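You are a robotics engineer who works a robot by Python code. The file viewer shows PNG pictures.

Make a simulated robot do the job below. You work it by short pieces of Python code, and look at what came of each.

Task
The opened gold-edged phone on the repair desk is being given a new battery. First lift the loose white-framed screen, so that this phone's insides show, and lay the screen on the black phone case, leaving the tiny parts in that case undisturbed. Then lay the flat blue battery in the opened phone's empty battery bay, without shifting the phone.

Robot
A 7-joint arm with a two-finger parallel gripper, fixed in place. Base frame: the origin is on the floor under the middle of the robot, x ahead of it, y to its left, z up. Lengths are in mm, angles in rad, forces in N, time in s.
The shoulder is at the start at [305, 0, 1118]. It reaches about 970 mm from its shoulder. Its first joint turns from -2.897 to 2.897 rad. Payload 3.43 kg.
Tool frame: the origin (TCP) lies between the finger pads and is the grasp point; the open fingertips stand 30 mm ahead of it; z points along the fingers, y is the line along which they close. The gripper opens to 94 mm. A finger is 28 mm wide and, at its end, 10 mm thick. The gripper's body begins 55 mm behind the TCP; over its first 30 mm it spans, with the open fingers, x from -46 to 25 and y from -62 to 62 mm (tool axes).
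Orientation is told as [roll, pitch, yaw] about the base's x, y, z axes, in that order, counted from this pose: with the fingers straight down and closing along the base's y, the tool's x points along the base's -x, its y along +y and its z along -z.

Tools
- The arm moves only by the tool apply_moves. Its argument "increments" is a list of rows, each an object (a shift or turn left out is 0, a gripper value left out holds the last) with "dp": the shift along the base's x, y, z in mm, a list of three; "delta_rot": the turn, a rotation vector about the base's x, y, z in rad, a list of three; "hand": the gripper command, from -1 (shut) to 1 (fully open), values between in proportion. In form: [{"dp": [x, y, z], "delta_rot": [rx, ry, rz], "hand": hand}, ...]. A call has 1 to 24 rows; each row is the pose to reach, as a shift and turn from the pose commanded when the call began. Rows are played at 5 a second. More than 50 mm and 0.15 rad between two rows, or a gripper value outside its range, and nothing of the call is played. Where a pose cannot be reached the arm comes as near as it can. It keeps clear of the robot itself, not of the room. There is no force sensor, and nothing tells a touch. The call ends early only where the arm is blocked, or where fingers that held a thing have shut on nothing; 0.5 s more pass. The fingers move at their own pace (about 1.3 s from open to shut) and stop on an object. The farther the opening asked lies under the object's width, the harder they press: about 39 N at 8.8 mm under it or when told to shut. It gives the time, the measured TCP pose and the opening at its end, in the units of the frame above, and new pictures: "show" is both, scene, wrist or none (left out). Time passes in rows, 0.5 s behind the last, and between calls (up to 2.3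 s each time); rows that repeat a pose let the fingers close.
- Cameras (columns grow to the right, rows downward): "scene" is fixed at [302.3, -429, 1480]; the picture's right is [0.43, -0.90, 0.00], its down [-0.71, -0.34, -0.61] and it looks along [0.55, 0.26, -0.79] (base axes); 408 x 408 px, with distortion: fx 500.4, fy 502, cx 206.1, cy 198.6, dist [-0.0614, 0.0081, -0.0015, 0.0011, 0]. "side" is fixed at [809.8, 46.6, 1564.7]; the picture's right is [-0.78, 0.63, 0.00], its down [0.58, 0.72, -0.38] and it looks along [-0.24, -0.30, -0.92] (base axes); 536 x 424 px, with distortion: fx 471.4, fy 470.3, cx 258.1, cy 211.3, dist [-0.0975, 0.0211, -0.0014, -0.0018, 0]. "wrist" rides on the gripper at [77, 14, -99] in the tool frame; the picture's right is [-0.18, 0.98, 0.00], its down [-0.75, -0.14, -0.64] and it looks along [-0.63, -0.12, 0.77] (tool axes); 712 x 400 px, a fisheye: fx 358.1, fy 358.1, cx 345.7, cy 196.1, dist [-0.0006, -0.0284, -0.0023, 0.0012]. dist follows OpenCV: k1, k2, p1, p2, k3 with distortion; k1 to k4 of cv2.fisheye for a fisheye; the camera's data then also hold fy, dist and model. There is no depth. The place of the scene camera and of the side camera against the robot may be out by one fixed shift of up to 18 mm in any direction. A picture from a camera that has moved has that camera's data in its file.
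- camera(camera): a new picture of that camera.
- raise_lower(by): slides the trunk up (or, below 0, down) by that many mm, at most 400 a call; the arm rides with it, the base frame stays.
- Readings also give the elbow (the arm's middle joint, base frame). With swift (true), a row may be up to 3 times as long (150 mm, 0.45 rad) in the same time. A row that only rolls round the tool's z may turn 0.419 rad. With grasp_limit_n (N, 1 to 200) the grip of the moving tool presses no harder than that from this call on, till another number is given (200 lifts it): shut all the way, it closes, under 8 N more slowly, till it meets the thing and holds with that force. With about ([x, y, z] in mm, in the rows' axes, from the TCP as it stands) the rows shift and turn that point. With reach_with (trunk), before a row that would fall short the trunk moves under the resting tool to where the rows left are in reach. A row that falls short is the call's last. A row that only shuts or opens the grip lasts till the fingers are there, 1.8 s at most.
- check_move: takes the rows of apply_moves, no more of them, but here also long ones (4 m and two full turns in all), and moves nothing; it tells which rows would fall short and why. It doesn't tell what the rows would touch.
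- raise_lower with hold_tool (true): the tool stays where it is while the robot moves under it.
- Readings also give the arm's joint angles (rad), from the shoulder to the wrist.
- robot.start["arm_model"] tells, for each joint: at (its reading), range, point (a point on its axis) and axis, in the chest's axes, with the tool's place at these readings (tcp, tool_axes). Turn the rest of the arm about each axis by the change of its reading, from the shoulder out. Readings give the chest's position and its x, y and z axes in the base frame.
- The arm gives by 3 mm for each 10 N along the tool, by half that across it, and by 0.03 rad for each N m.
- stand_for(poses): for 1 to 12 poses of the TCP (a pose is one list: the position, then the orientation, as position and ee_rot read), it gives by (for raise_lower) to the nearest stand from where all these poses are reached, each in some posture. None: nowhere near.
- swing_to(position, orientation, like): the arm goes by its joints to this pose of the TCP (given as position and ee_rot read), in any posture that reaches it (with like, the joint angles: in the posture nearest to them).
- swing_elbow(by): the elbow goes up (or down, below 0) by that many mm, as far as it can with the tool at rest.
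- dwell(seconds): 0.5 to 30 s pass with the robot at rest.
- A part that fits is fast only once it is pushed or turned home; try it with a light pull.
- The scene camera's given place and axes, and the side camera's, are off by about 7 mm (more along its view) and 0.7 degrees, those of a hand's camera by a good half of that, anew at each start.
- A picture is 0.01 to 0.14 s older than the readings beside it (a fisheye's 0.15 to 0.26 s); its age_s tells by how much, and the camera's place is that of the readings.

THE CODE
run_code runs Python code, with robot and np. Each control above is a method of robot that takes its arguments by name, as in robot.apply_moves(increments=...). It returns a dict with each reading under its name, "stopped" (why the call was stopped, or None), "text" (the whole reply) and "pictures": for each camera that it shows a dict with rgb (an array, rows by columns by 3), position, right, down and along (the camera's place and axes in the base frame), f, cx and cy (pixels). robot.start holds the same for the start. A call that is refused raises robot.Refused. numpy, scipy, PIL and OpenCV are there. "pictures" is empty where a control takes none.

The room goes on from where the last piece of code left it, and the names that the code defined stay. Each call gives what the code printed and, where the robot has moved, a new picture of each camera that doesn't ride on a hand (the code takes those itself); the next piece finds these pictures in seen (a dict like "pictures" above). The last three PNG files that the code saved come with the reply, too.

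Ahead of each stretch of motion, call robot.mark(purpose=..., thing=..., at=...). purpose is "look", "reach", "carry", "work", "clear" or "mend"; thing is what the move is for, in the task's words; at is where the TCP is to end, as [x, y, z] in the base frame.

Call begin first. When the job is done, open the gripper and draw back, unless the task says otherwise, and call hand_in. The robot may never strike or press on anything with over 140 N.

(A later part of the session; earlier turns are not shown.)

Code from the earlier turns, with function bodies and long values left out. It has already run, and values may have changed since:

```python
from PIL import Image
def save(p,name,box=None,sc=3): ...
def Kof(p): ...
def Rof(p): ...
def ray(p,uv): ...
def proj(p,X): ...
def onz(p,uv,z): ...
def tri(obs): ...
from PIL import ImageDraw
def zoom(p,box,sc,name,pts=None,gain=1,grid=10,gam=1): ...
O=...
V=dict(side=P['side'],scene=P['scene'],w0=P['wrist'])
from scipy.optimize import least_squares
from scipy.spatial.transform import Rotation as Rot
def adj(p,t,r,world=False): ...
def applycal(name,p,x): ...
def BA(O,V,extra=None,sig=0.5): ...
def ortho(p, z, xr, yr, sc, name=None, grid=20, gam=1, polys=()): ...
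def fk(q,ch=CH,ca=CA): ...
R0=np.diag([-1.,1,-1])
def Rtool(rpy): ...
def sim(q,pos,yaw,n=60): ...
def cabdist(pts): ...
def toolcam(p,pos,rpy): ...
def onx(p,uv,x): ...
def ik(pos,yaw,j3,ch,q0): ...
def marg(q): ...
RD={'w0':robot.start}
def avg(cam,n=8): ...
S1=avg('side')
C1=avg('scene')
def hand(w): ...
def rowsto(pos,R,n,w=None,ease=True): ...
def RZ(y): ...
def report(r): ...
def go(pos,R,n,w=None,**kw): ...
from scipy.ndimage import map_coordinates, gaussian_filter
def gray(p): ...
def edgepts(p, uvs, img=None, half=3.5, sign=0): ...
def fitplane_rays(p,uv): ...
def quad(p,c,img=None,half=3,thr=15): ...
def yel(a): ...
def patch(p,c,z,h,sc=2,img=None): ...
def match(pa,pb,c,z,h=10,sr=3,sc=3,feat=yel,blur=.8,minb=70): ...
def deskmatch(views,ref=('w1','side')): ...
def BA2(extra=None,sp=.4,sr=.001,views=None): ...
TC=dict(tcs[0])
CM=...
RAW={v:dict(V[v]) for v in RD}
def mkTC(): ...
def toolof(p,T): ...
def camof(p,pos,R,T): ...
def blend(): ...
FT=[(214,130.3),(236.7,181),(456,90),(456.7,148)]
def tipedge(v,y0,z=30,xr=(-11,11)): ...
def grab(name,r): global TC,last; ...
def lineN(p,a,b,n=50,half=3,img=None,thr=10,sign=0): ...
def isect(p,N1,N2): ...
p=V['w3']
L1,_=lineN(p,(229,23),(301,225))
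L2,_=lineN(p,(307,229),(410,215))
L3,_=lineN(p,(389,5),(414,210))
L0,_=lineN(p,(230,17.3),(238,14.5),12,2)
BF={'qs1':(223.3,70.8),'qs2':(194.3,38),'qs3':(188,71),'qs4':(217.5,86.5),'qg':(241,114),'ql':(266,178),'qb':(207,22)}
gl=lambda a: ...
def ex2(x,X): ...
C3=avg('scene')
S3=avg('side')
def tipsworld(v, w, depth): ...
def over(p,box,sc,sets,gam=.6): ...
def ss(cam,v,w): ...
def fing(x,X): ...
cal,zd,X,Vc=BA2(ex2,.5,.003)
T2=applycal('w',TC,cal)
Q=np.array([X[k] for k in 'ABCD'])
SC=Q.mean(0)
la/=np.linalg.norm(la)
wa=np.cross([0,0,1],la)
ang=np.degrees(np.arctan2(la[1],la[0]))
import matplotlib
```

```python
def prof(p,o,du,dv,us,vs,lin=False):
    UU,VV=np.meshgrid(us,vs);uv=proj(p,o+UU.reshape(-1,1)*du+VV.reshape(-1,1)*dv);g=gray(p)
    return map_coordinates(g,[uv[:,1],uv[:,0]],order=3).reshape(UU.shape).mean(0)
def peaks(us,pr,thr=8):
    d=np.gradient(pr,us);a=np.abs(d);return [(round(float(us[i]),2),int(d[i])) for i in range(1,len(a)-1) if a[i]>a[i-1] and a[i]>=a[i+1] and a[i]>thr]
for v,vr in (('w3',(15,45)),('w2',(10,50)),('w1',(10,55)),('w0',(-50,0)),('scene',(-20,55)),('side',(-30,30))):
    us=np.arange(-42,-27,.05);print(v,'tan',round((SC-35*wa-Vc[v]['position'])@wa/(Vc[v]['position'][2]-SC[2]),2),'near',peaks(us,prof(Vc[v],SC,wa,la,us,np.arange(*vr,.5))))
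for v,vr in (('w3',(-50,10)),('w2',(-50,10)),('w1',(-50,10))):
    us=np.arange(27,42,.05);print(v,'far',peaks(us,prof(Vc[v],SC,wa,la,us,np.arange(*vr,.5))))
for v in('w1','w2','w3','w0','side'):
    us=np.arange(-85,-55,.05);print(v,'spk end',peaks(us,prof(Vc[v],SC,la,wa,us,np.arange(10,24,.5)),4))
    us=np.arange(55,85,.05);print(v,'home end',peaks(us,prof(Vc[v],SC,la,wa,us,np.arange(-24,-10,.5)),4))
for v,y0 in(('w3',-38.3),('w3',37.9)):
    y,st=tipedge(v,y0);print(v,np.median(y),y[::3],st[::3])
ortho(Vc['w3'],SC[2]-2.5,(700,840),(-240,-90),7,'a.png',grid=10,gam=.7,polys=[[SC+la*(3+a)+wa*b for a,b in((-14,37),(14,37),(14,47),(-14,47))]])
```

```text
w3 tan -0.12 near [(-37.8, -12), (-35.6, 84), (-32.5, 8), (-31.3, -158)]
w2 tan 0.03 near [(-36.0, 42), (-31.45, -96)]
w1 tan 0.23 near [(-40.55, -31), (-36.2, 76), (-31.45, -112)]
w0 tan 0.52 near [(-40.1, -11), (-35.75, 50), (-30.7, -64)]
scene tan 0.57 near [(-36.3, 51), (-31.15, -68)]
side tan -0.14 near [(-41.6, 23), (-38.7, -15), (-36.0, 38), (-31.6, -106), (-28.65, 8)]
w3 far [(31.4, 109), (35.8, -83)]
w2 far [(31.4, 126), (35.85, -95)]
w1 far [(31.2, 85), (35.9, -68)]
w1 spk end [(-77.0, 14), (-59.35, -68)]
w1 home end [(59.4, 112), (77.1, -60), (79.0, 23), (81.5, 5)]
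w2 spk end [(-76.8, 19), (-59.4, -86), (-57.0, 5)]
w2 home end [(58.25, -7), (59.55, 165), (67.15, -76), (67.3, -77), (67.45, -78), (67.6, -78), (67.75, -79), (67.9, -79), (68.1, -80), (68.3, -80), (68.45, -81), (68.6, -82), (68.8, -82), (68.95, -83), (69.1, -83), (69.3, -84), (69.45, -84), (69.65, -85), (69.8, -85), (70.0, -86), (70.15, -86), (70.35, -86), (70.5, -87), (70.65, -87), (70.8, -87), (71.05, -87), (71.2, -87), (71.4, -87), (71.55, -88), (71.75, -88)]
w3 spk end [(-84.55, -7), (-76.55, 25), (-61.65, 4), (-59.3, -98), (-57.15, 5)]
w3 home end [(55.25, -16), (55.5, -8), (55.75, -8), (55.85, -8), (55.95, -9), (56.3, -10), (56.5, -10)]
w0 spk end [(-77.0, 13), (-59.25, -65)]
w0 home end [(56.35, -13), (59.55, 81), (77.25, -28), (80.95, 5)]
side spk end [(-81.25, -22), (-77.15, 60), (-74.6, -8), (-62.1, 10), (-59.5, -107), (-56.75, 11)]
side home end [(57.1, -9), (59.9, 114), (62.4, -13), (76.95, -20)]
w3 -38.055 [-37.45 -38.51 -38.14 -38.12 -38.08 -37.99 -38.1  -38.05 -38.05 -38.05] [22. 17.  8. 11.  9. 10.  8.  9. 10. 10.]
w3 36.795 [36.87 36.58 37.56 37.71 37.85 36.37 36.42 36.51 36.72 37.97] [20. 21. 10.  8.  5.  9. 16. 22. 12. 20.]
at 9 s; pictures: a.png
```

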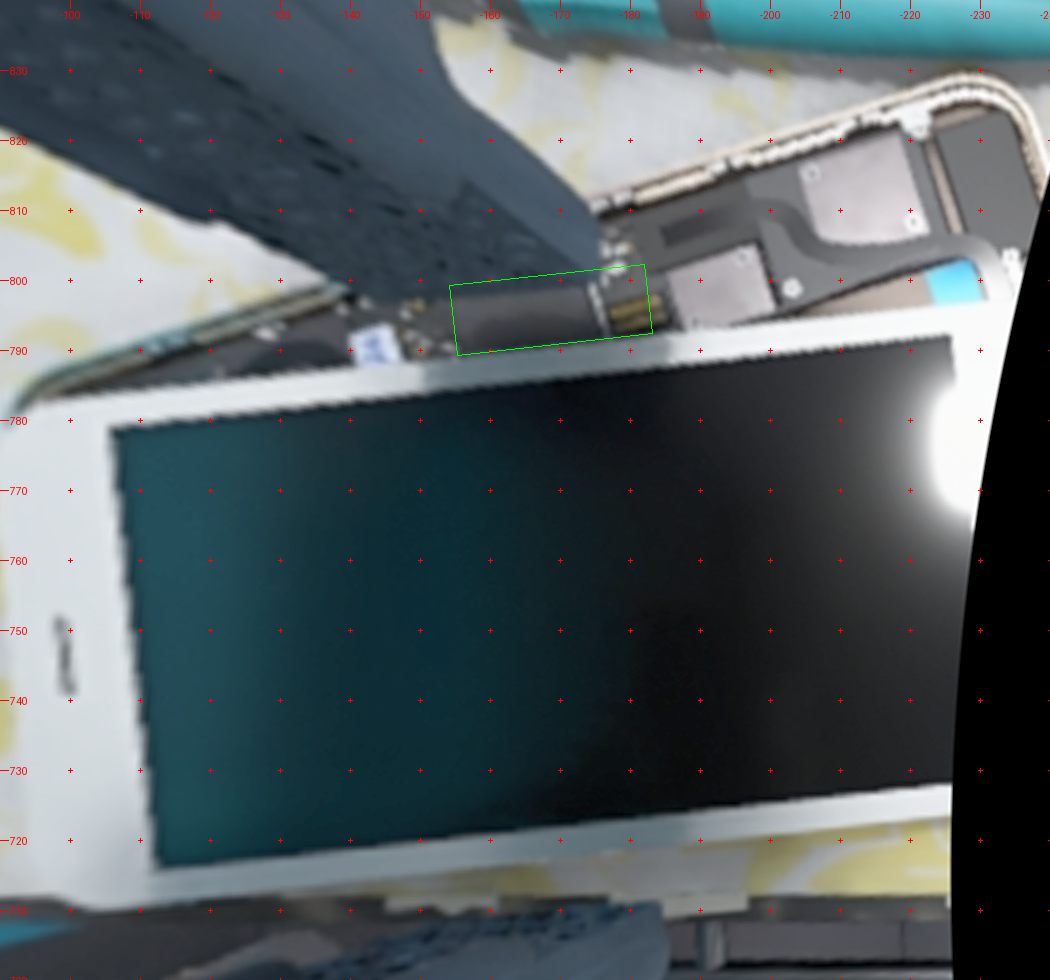

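```python
robot.mark(purpose='reach',thing='loose white-framed screen',at=[754.5,-173.5,751])
r=go([754.5,-173.6,751.1],96.25,4,w=77.2)
p=grab('w4',r)
def scrobs(v):
    p=V[v];q=Vc[v];A,B,C,D=[X[k] for k in 'ABCD'];L=lambda a,b,s0,s1,n=50:lineN(p,proj(q,a+(b-a)*s0),proj(q,a+(b-a)*s1),n,4)[0]
    L1=L(B,C,.08,.95);L2=L(C,D,.05,.95);L3=L(A,D,.2,.95)
    O['C'][v]=tuple(isect(p,L1,L2));O['D'][v]=tuple(isect(p,L2,L3));return L1,L2,L3
zoom(p,(0,0,712,400),2,'a.png',grid=20,pts=proj(Vc['w4'],Q))
zoom(p,(170,0,490,260),5,'b.png',grid=20,gam=.6)
```

```text
t 10.4 stop None pos [755.7, -174.4, 753.6] rot [-0.007, 0.0, 1.676] w 76.8 q [-0.606, 0.726, 1.669, 1.576, 2.431, 1.504, 0.421] elbow [547.4, 118.7, 1012.4] chest [315.3, 1.6, 1316.4] cab 137
at 10 s; pictures: scene, side, a.png, b.png
```

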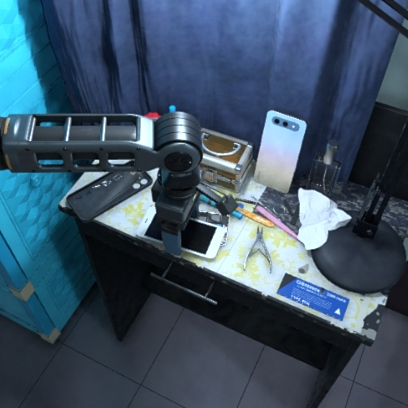

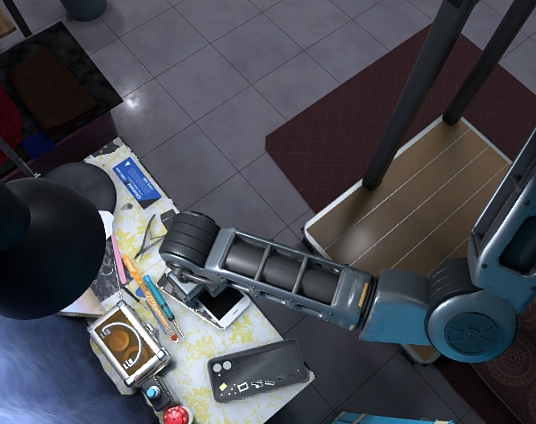

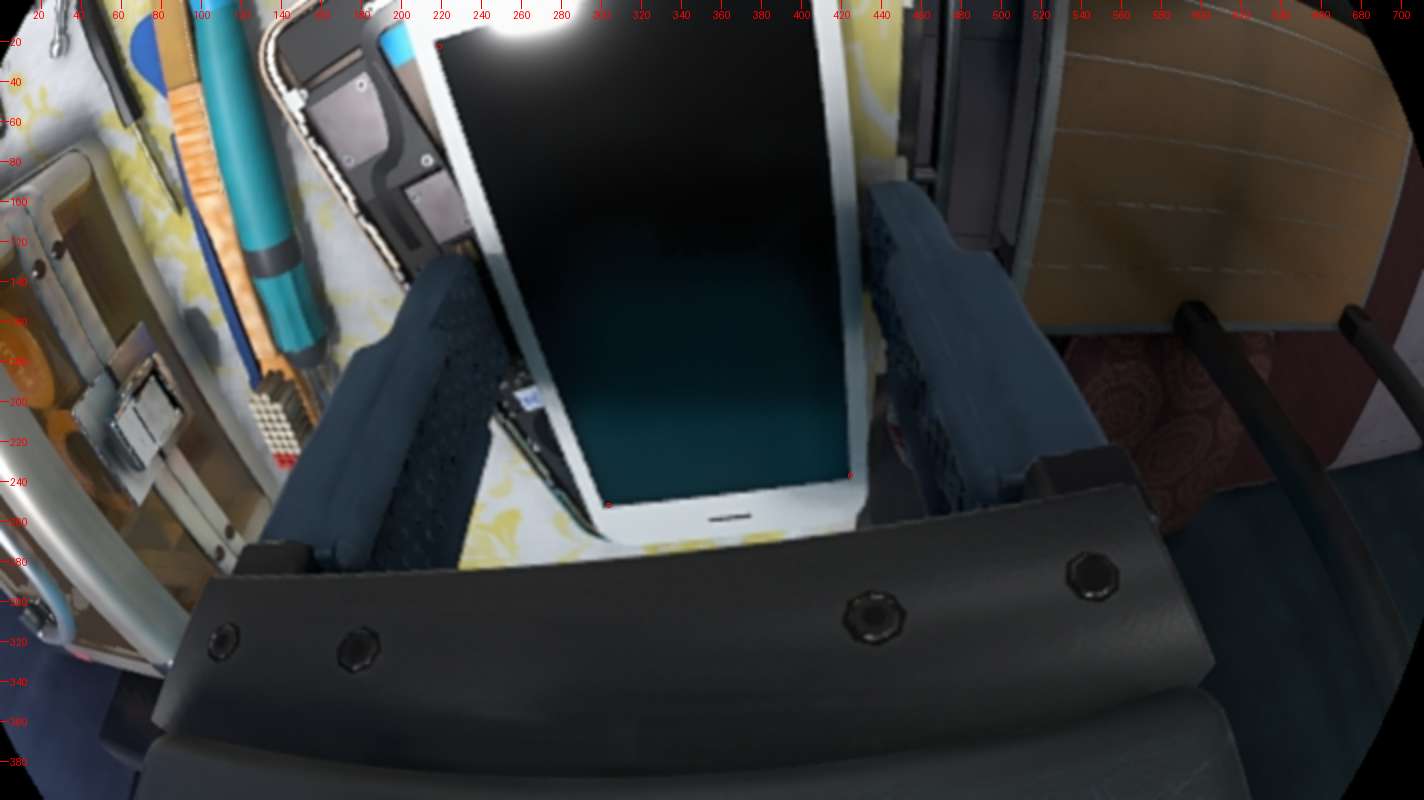

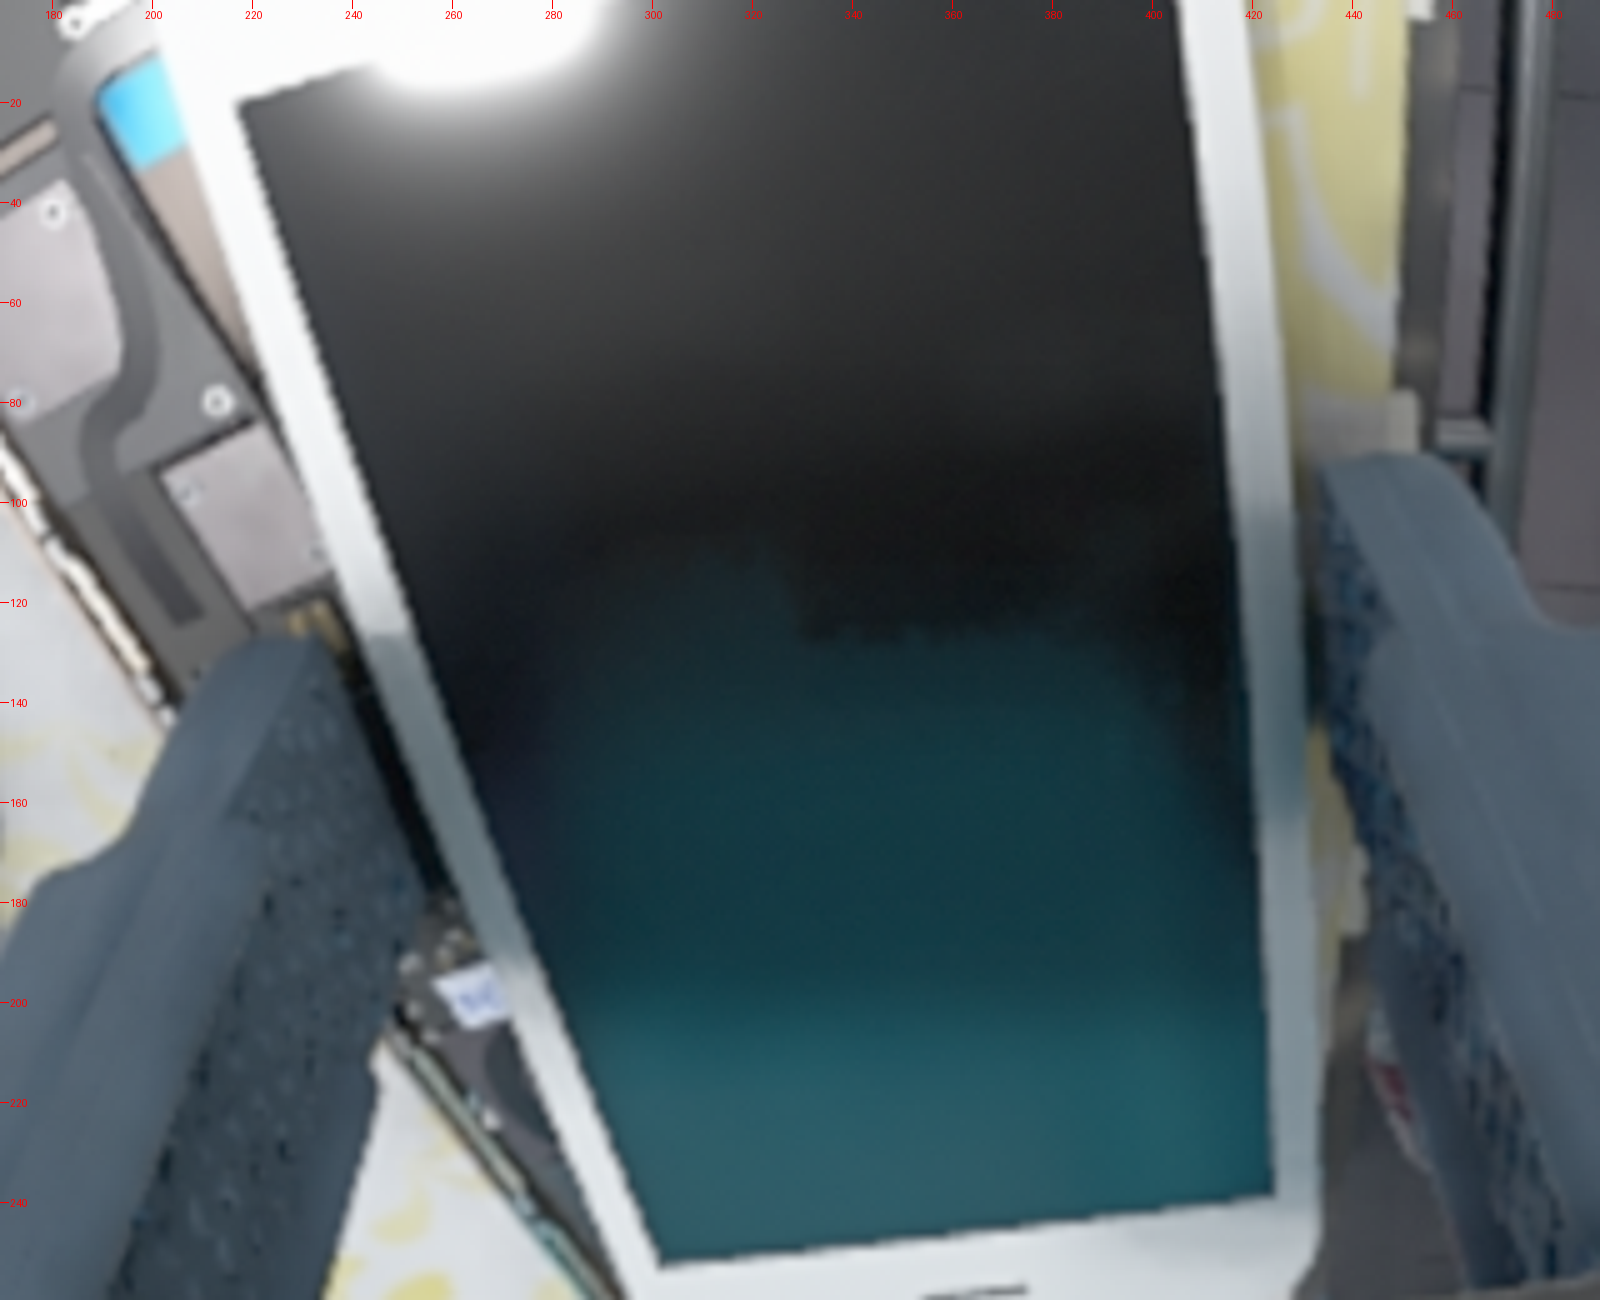

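```python
L1,L2,L3=scrobs('w4');L0,_=lineN(V['w4'],(219.5,19),(230,15.7),12,2);O['B']['w4']=tuple(isect(V['w4'],L0,L1))
O['spk']['w4']=(364.3,258.3)
O['qs1']['w4']=(212.7,79.8);O['qs2']['w4']=(179.7,41.9);O['qs4']['w4']=(206.3,98.3)
def pnp(v,ks):
    f=lambda x:np.r_[((proj(adj(Vc[v],x[:3],x[3:],True),[X[k] for k in ks])-[O[k][v] for k in ks])/.15).ravel(),x[:3]/2,x[3:]/.006]
    s=least_squares(f,np.zeros(6),x_scale='jac');q=adj(Vc[v],s.x[:3],s.x[3:],True);a,Ra=toolof(q,T2)
    tips=a+np.array([[14,-38,30],[-14,-38,30],[14,38,30],[-14,38,30]])@(Ra.as_matrix()@R0).T
    print(v,round(s.cost,1),a.round(2),((Ra*CM[v][1].inv()).as_rotvec()*1e3).round(1),'tips',(tips[:,2]-SC[2]).round(2),'lat',((tips.mean(0)-SC)@wa).round(2),'long',((tips.mean(0)-SC)@la).round(2));return q
pnp('w3','BCD');pnp('w4','BCD')
cal,zd,X,Vc=BA2(ex2,.5,.003);T2=applycal('w',TC,cal)
Q=np.array([X[k] for k in 'ABCD']);SC=Q.mean(0);print(SC)
for k in BF:
    if k in X: print(k,X[k].round(1))
pnp('w4','BCD');print(T2['position'])
```

```text
w3 0.6 [ 752.36 -176.24  772.09] [ 5.   2.2 -3.1] tips [17.16 17.31 17.29 17.44] lat -2.0 long 5.67
w4 2.5 [ 754.38 -173.    751.9 ] [ 2.5 -9.5  1.1] tips [-2.55 -2.51 -3.28 -3.24] lat 0.7 long 2.78
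cost 85.3 n 262 wcal [4.2  1.03 8.24] [-3.6  2.  -0.5] zd 718.61 0.89
  w0 [-0.44 -0.09 -0.01] [ 1.3  0.5 -1.4]
  w1 [ 1.51 -0.05 -0.27] [ 0.5  0.5 -3.8]
  w2 [0.2  0.2  0.17] [-3.3 -2.9  1.9]
  w3 [-0.76 -0.8   1.77] [-0.1 -3.4  6.8]
  w4 [-0.04  0.71 -1.24] [-0.5  2.8 -2.9]
[ 753.617 -170.933  726.19 ]
qs1 [ 799.  -203.4  722.6]
qs2 [ 808.2 -221.   723.5]
qs4 [ 802.3 -197.5  725.5]
ql [ 793.  -141.9  719.6]
qb [ 802.3 -226.1  720.2]
w4 0.7 [ 754.53 -173.52  752.66] [ 3.9 -7.3  0.6] tips [-3.28 -3.19 -3.86 -3.78] lat 0.86 long 2.57
[ 70.974  16.701 -92.302]
at 10 s; pictures: none, as the robot has not moved
```

```python
old=RAW['w4'];new=avg('wrist');print(old['position'],new['position'],np.abs(old['rgb']-new['rgb']).mean(),new['age_s'])
print([O[k]['w4'] for k in 'BCD'])
RAW['w4']=new;blend();Vc['w4']['rgb']=new['rgb']
L1,L2,L3=scrobs('w4');L0,_=lineN(V['w4'],(219.5,19),(230,15.7),12,2);O['B']['w4']=tuple(isect(V['w4'],L0,L1));print([O[k]['w4'] for k in 'BCD'])
for v in ('w3','w4'):
    a,Ra=toolof(RAW[v],TC);f_=fk(RD[v]['joint angles'],np.array(RD[v]['chest position']),np.array(RD[v]['chest axes']).T)
    c,Rc=CM[v];e=lambda R:((R*Rc.inv()).as_rotvec()*1e3).round(1)
    print(v,'cam',(a-c).round(1),e(Ra),'read',(RD[v]['position']-c).round(1),e(Rot.from_euler('xyz',RD[v]['ee_rot'])),'fk',(f_[0]-c).round(1),e(Rot.from_matrix(f_[1]@R0)),RD[v]['chest axes'])
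for c,z in(((719,-215),zd),((712,-188),zd),((715,-150),zd),((815,-150),zd),((858,-235),zd+1),((868,-215),zd+2),((765,-87),zd),((842,-188),zd+10),((690,-190),660)):
    for va in('w2','w3'):
        m=match(Vc[va],Vc['w4'],c,z,h=4,sr=3,sc=6,feat=gl,blur=.4,minb=0);print(va,c,None if m is None else ((m[0][:2]-c).round(2),round(float(m[1]),2)))
Image.fromarray(np.hstack([ortho(Vc[c],zd,(690,900),(-260,-70),4) for c in('w3','w4')])).save('a.png')
C4=avg('scene');over(C4,(150,205,215,265),18,[(proj(Vc['scene'],tipsworld('w4',76.8,122.3)),(255,0,0))]).save('b.png')
```

```text
[ 747.9 -253.3  852.1] [ 747.9 -253.3  852.1] 0.31656718164794007 0.23
[(np.float64(216.3944210123435), np.float64(20.080199505275175)), (np.float64(301.30414080632914), np.float64(253.163775313087)), (np.float64(424.5848484363499), np.float64(239.1499159615548))]
[(np.float64(216.4043783387846), np.float64(20.078959679824123)), (np.float64(301.27811288602095), np.float64(253.14555619963303)), (np.float64(424.60366197001827), np.float64(239.16461738735512))]
w3 cam [-0.2 -0.3  1.1] [2.3 0.7 3.7] read [-0.  -1.   0.2] [2.9 1.3 2.9] fk [-5.1  0.   4. ] [ 2.5 -6.7  1.8] [[1.0, 0.0, -0.0078], [0.0, 1.0, -0.0001], [0.0078, 0.0001, 1.0]]
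w4 cam [-0.5 -0.7  3.3] [ 3.2 -6.5 -4.3] read [ 1.2 -0.8  2.5] [ 0.7 -7.  -3.9] fk [-4.   1.1  6.9] [  1.1 -14.   -1.8] [[1.0, 0.0, -0.0075], [0.0, 1.0, -0.0002], [0.0075, 0.0002, 1.0]]
w2 (719, -215) (array([-1.13, -0.38]), 0.9)
w3 (719, -215) (array([-0.7 ,  0.28]), 0.99)
w2 (712, -188) None
w3 (712, -188) None
w2 (715, -150) (array([-1.57,  2.52]), 0.94)
w3 (715, -150) (array([-0.76,  1.97]), 0.97)
w2 (815, -150) None
w3 (815, -150) (array([-2.78,  0.08]), 0.68)
w2 (858, -235) (array([ 0.39, -0.52]), 0.97)
w3 (858, -235) (array([ 0.25, -0.66]), 0.98)
w2 (868, -215) (array([ 0.16, -1.72]), 0.94)
w3 (868, -215) (array([-0.16,  0.65]), 0.97)
w2 (765, -87) None
w3 (765, -87) None
w2 (842, -188) (array([-0.52,  0.39]), 0.92)
w3 (842, -188) (array([-0.46,  0.24]), 0.94)
w2 (690, -190) (array([ 0.62, -1.75]), 0.59)
w3 (690, -190) None
at 10 s; pictures: a.png, b.png
```

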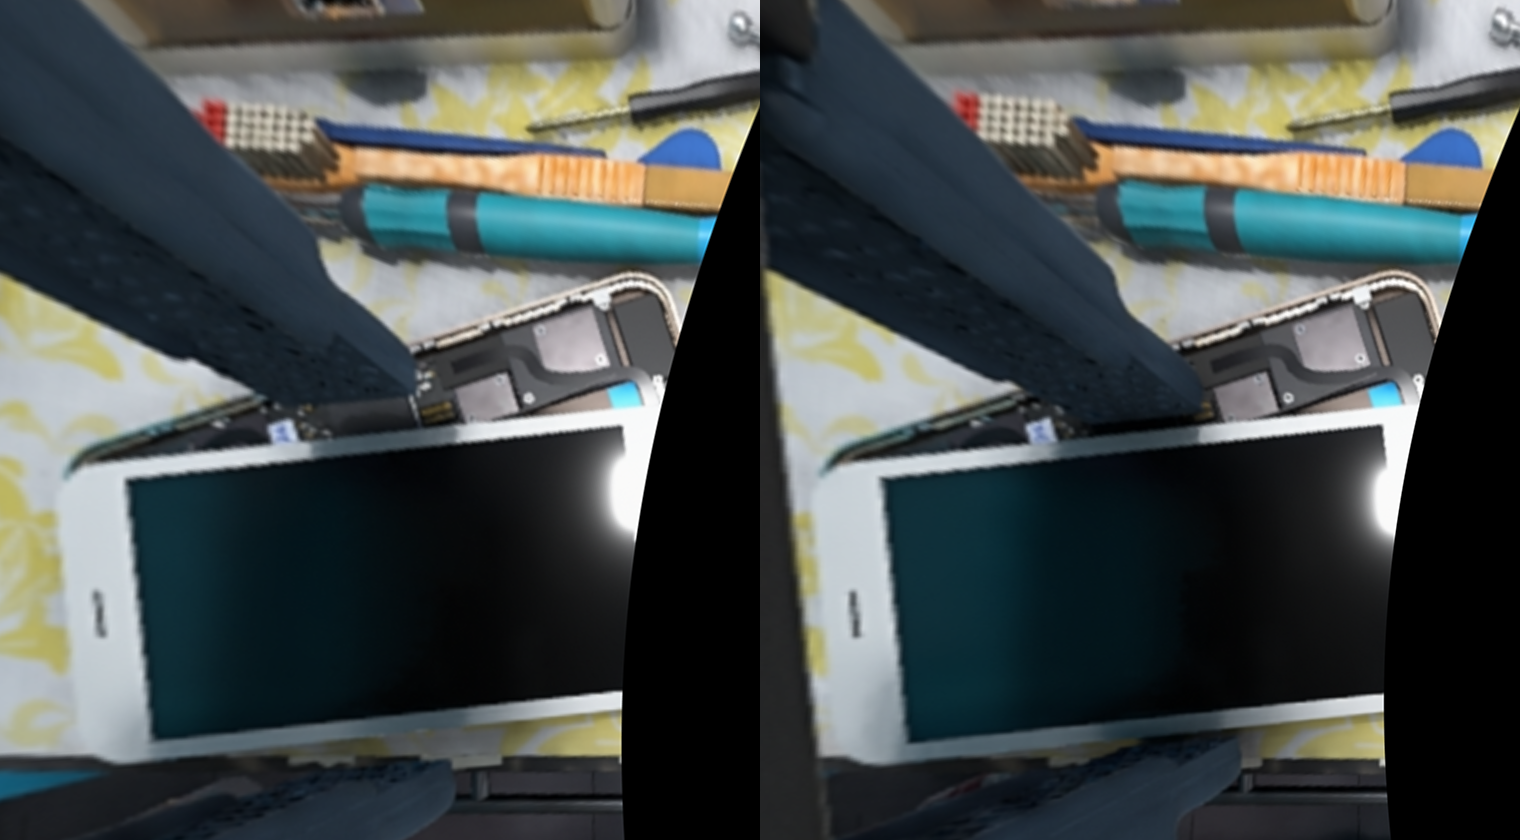

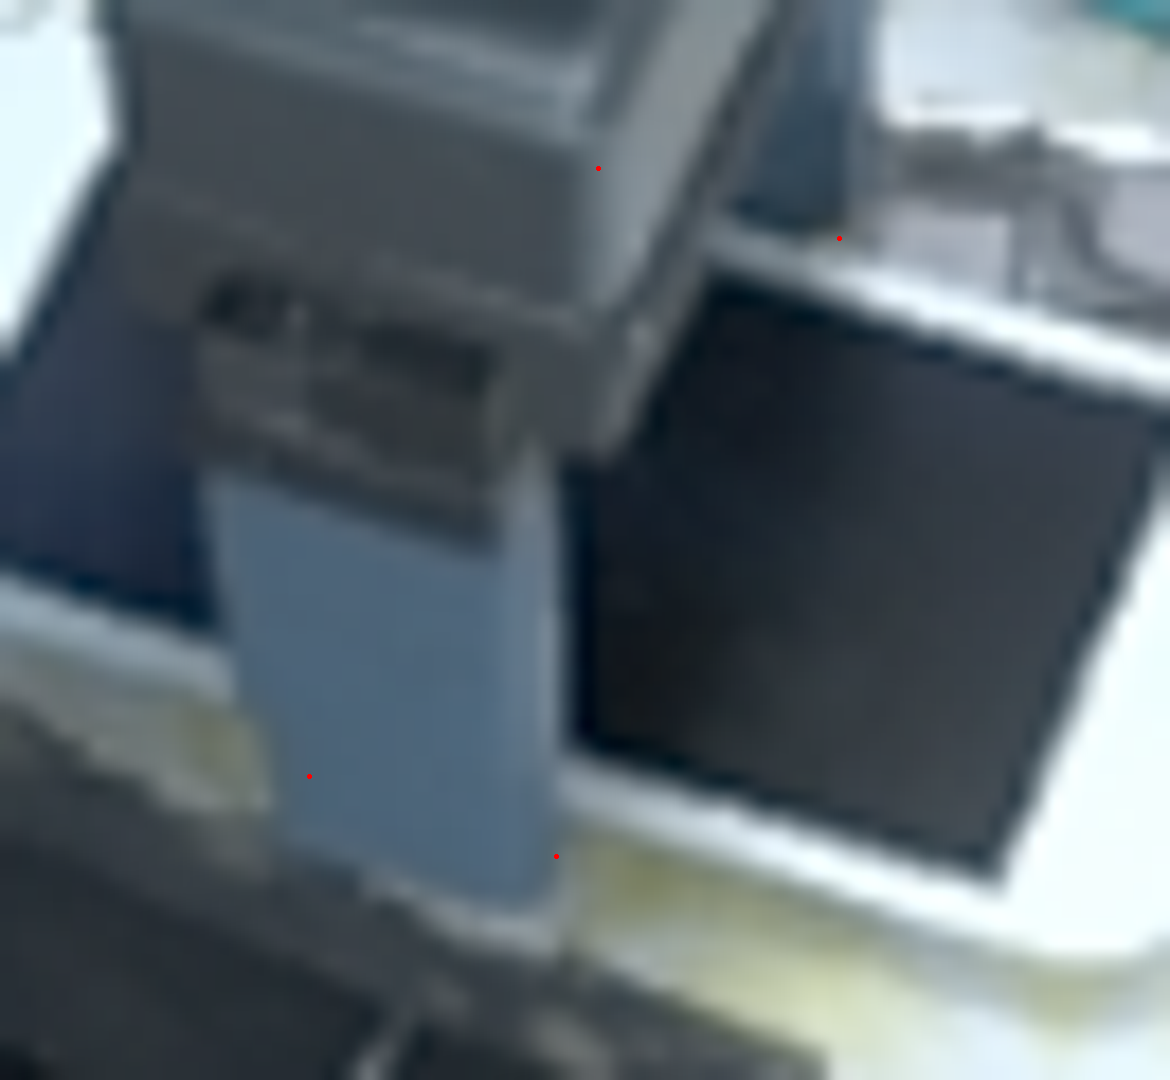

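```python
S4=avg('side')
def shift(a,b,c,h=4):
    A=gray(a);B=gray(b);g=np.arange(-h,h+.01,.5);U,W=np.meshgrid(g+c[0],g+c[1]);t=map_coordinates(A,[W,U],order=3).ravel()
    B=B[int(c[1])-20:int(c[1])+20,int(c[0])-20:int(c[0])+20];U=U-int(c[0])+20;W=W-int(c[1])+20
    s=least_squares(lambda x:map_coordinates(B,[W+x[1],U+x[0]],order=3).ravel()*x[2]+x[3]-t,[0.01,0.01,1,0],diff_step=None);return s.x[:2].round(2)
pts={'A':X['A'],'B':X['B'],'C':X['C'],'D':X['D'],'spk':X['spk'],'phone far home':[820,-229,722],'phone near home':[767,-251,722],'shield':[812,-213,723],'H1':X['H1'],'desk':[738,-265,zd]}
for k,x in pts.items():
    print(k,'scene',shift(C3,C4,proj(Vc['scene'],x)),'side',shift(S3,S4,proj(Vc['side'],x)))
for c in('scene','side'): print(c,[(proj(Vc[c],SC+e)-proj(Vc[c],SC)).round(2) for e in np.eye(3)])
a=[np.array(over(p,(125,190,240,270),7,[],1)) for p in(C3,C4)];b=[np.array(over(p,(145,240,260,335),7,[],1)) for p in(S3,S4)]
Image.fromarray(np.vstack([np.hstack(a),np.hstack(b)])).save('a.png')
```

```text
A scene [ 0.27 -0.35] side [4.03 0.59]
B scene [ 0.16 -0.27] side [2.29 4.79]
C scene [-0.02  0.29] side [-0.31  0.32]
D scene [ 0.21 -0.35] side [-0.16  0.36]
spk scene [0.14 0.01] side [-0.27  0.17]
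phone far home scene [-0.03  0.66] side [-0.37  0.12]
phone near home scene [ 0.04 -0.11] side [-2.76 -1.4 ]
shield scene [ 0.12 -0.09] side [-0.46  0.13]
H1 scene [0. 0.] side [0. 0.]
desk scene [-0.02  0.03] side [4.2  2.23]
scene [array([ 0.25, -0.41]), array([-0.48, -0.2 ]), array([-0.02, -0.31])]
side [array([-0.44,  0.34]), array([0.33, 0.42]), array([-0.05, -0.13])]
at 10 s; pictures: a.png
```

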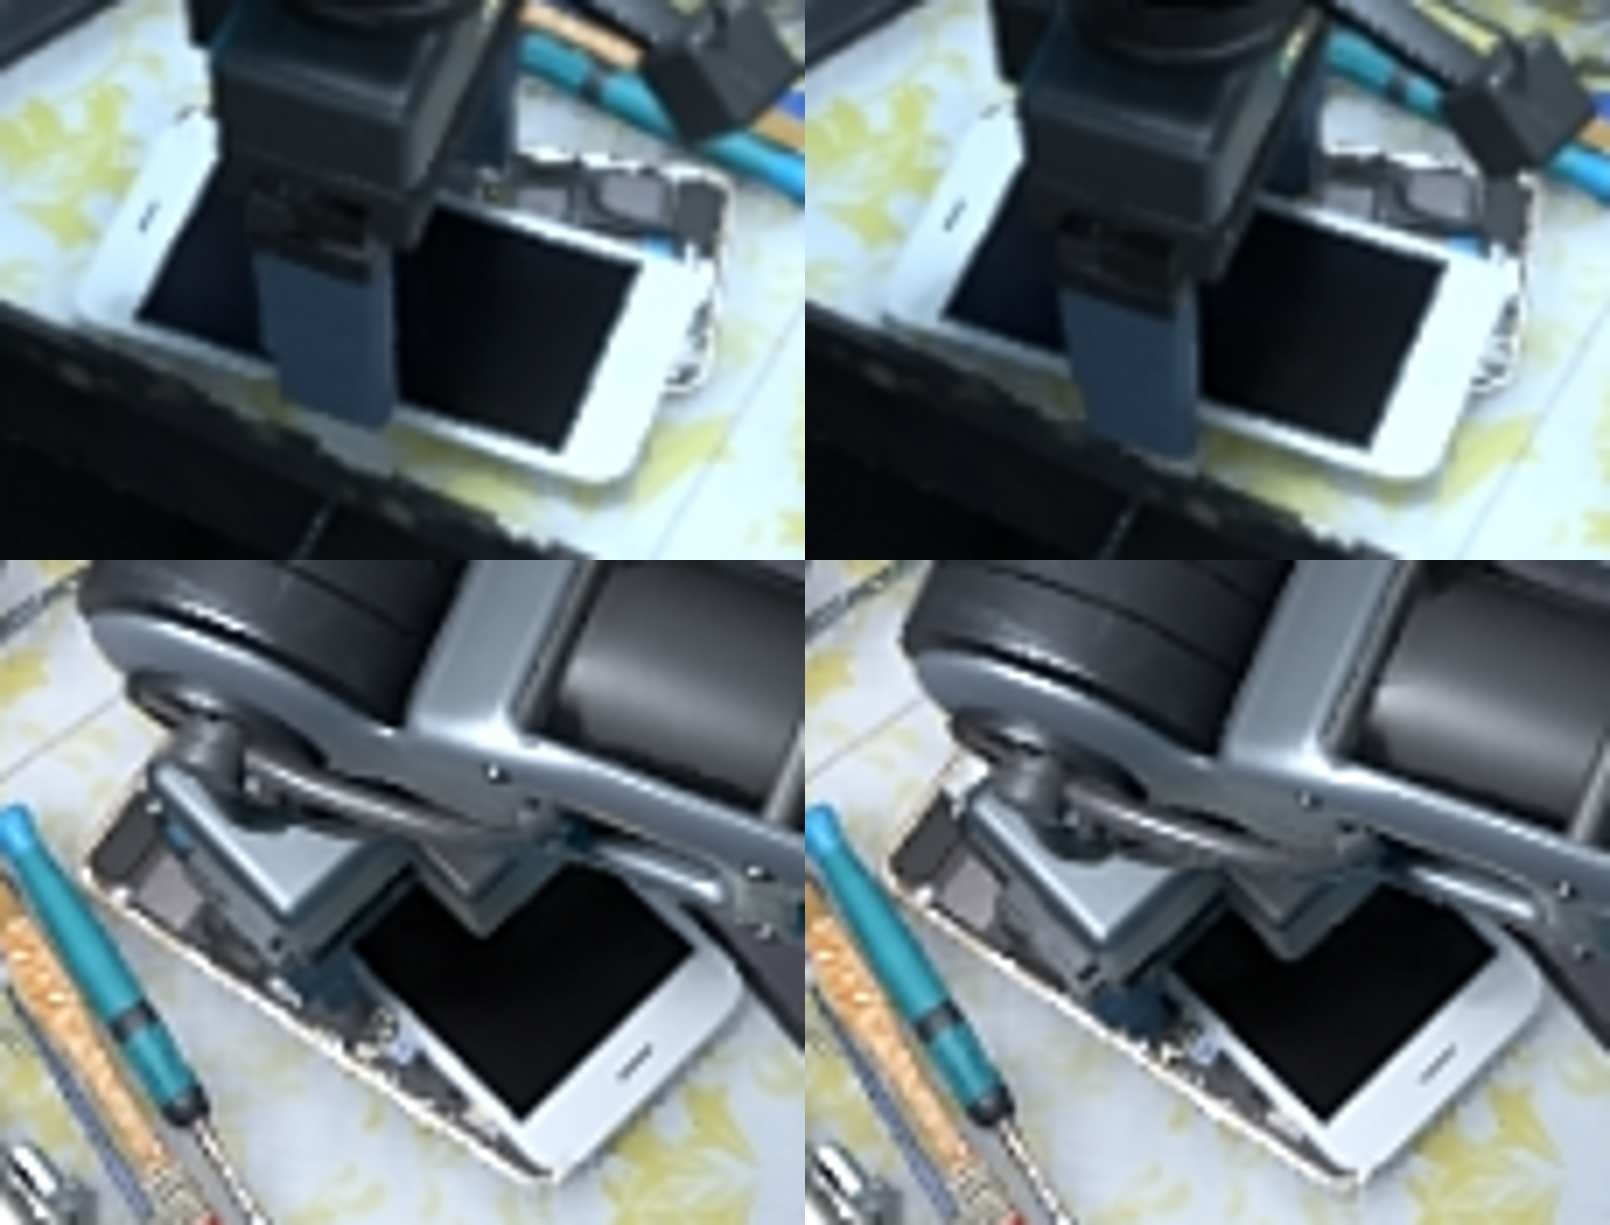

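```python
def shift2(a,b,c,g0,h=5):
    A=gray(a);B=gray(b);g=np.arange(-h,h+.01,.5);U,W=np.meshgrid(g+c[0],g+c[1]);t=map_coordinates(A,[W,U],order=3).ravel()
    from scipy.ndimage import spline_filter
    Bs=spline_filter(B)
    s=least_squares(lambda x:map_coordinates(Bs,[W+x[1],U+x[0]],order=3,prefilter=False).ravel()*x[2]+x[3]-t,[g0[0],g0[1],1,0]);return s.x[:2],np.sqrt(2*s.cost/len(t))/t.std()
d=CM['w4'][0]-CM['w3'][0];print('cmd',d)
rows=[];
for cam,a,b,uv,z in (('scene',C3,C4,(175,224),825),('scene',C3,C4,(183,225),828),('scene',C3,C4,(179,250),743),('scene',C3,C4,(166,246),743),('scene',C3,C4,(157,211),840),('side',S3,S4,(186,299),870),('side',S3,S4,(183,306),830),('side',S3,S4,(167,279),870)):
    x=onz(Vc[cam],uv,z);g0=proj(Vc[cam],x+d)-uv;s_,e=shift2(a,b,uv,g0,4);print(cam,uv,g0.round(2),s_.round(2),round(e,2))
# wrist: line-based pose of w3 and w4 against the screen
def linepose(v,sr=.006):
    p=V[v];q=Vc[v];A,B,C,D=[X[k] for k in 'ABCD'];E=[]
    for a,b,s0,s1 in((B,C,.05,.95),(C,D,.05,.95),(A,D,.25,.95),(B,A,.015,.06)):
        E.append((a,b,lineN(p,proj(q,a+(b-a)*s0),proj(q,a+(b-a)*s1),40 if s1>.5 else 8,4)[1]))
    q0=camof(p,CM[v][0],CM[v][1],T2)
    def f(x):
        q=adj(q0,x[:3],x[3:],True);r=[x[:3]/3,x[3:]/sr]
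        for a,b,uv in E:
            n=np.cross(a-q['position'],b-q['position']);r.append(ray(q,uv)@n/np.linalg.norm(n)*358/.3)
        return np.concatenate(r)
    s=least_squares(f,np.zeros(6),x_scale='jac');a,Ra=toolof(adj(q0,s.x[:3],s.x[3:],True),T2)
    print(v,round(s.cost,1),(a-CM[v][0]).round(2),((Ra*CM[v][1].inv()).as_rotvec()*1e3).round(1),'tip-top',round(a[2]-30-SC[2],2),np.sqrt(np.diag(np.linalg.inv(s.jac.T@s.jac))))
for v in('w1','w2','w3','w4'): linepose(v);linepose(v,.0003)
```

```text
cmd [  1.569   1.492 -19.4  ]
scene (175, 224) [0.12 5.74] [0.57 6.02] 0.67
scene (183, 225) [-0.04  5.76] [-0.1   4.71] 0.17
scene (179, 250) [0.04 4.82] [-0.3   3.48] 0.94
scene (166, 246) [0.28 4.87] [-1.27 -0.27] 0.91
scene (157, 211) [0.49 6.03] [-3.26  7.84] 0.45
side (186, 299) [1.57 4.  ] [0.13 4.4 ] 0.68
side (183, 306) [1.56 3.64] [-2.12  5.81] 0.93
side (167, 279) [1.99 4.42] [2.1  3.38] 0.96
w1 10.5 [ 0.41  0.46 -0.26] [-2.7 -4.3 -2.1] tip-top 123.55 [0.628 0.748 0.684 0.003 0.002 0.001]
w1 13.4 [ 1.23 -0.09 -0.32] [-0.1 -0.1 -0. ] tip-top 123.49 [0.097 0.132 0.168 0.    0.    0.   ]
w2 10.8 [ 0.37 -0.28  0.26] [ 6.6 -0.7 -4.4] tip-top 59.07 [0.442 0.379 0.335 0.002 0.002 0.001]
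w2 54.3 [0.48 0.17 0.73] [ 0.5  0.2 -1.1] tip-top 59.54 [0.066 0.083 0.092 0.    0.    0.   ]
w3 17.9 [-0.62 -1.46  2.48] [ 2.7  2.  -5.5] tip-top 16.79 [0.305 0.204 0.171 0.001 0.002 0.001]
w3 77.5 [-0.71 -1.4   2.58] [ 0.6  0.3 -1.6] tip-top 16.89 [0.051 0.06  0.059 0.    0.    0.   ]
w4 20.5 [0.14 0.05 1.39] [ 6.3 -5.6  1.4] tip-top -3.7 [0.233 0.141 0.128 0.001 0.001 0.001]
w4 38.2 [0.3  0.26 1.61] [ 0.4 -0.1  0.1] tip-top -3.48 [0.045 0.052 0.049 0.    0.    0.   ]
at 10 s; pictures: none, as the robot has not moved
```

```python
robot.mark(purpose='reach',thing='loose white-framed screen',at=[754.3,-173.6,754.5])
r=go([754.3,-173.6,754.5],96.25,2)
if r['position'][2]<756:
    r=robot.apply_moves(increments=[dict(hand=-1)],grasp_limit_n=6);report(r)
p=grab('w5',r)
zoom(p,(0,0,712,400),2,'a.png',grid=20,pts=proj(Vc['w5'],Q))
zoom(p,(170,0,490,260),5,'b.png',grid=20,gam=.6)
C5=avg('scene');S5=avg('side')
for k,x in pts.items():
    print(k,'scene',shift(C3,C5,proj(Vc['scene'],x)),'side',shift(S3,S5,proj(Vc['side'],x)))
linepose('w5')
```

```text
t 11.1 stop None pos [755.9, -174.0, 753.8] rot [-0.004, -0.002, 1.677] w 77.0 q [-0.606, 0.728, 1.669, 1.576, 2.426, 1.508, 0.422] elbow [546.0, 116.9, 1015.8] chest [315.6, 1.5, 1316.0] cab 137
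t 12.0 stop None pos [755.6, -174.4, 754.0] rot [0.0, -0.001, 1.679] w 70.6 q [-0.604, 0.728, 1.667, 1.576, 2.423, 1.51, 0.422] elbow [546.0, 116.9, 1015.8] chest [315.7, 1.5, 1316.2] cab 137
A scene [ 0.48 -0.44] side [3.85 0.2 ]
B scene [ 0.31 -0.32] side [2.15 5.06]
C scene [-0.04  0.93] side [-0.63  0.36]
D scene [ 0.32 -0.37] side [-0.45  0.51]
spk scene [0.32 0.02] side [-0.86  0.44]
phone far home scene [-0.06  0.62] side [-0.36  0.17]
phone near home scene [ 0.12 -0.08] side [-1.16 -0.11]
shield scene [ 0.26 -0.09] side [-0.21  0.24]
H1 scene [-0.  0.] side [0. 0.]
desk scene [-0.02  0.01] side [-1.96 -0.2 ]
w5 19.0 [-0.3   0.5  -1.74] [ 5.8 -4.1  1.2] tip-top -3.43 [0.234 0.145 0.131 0.001 0.001 0.001]
at 12 s; pictures: scene, side, a.png, b.png
```

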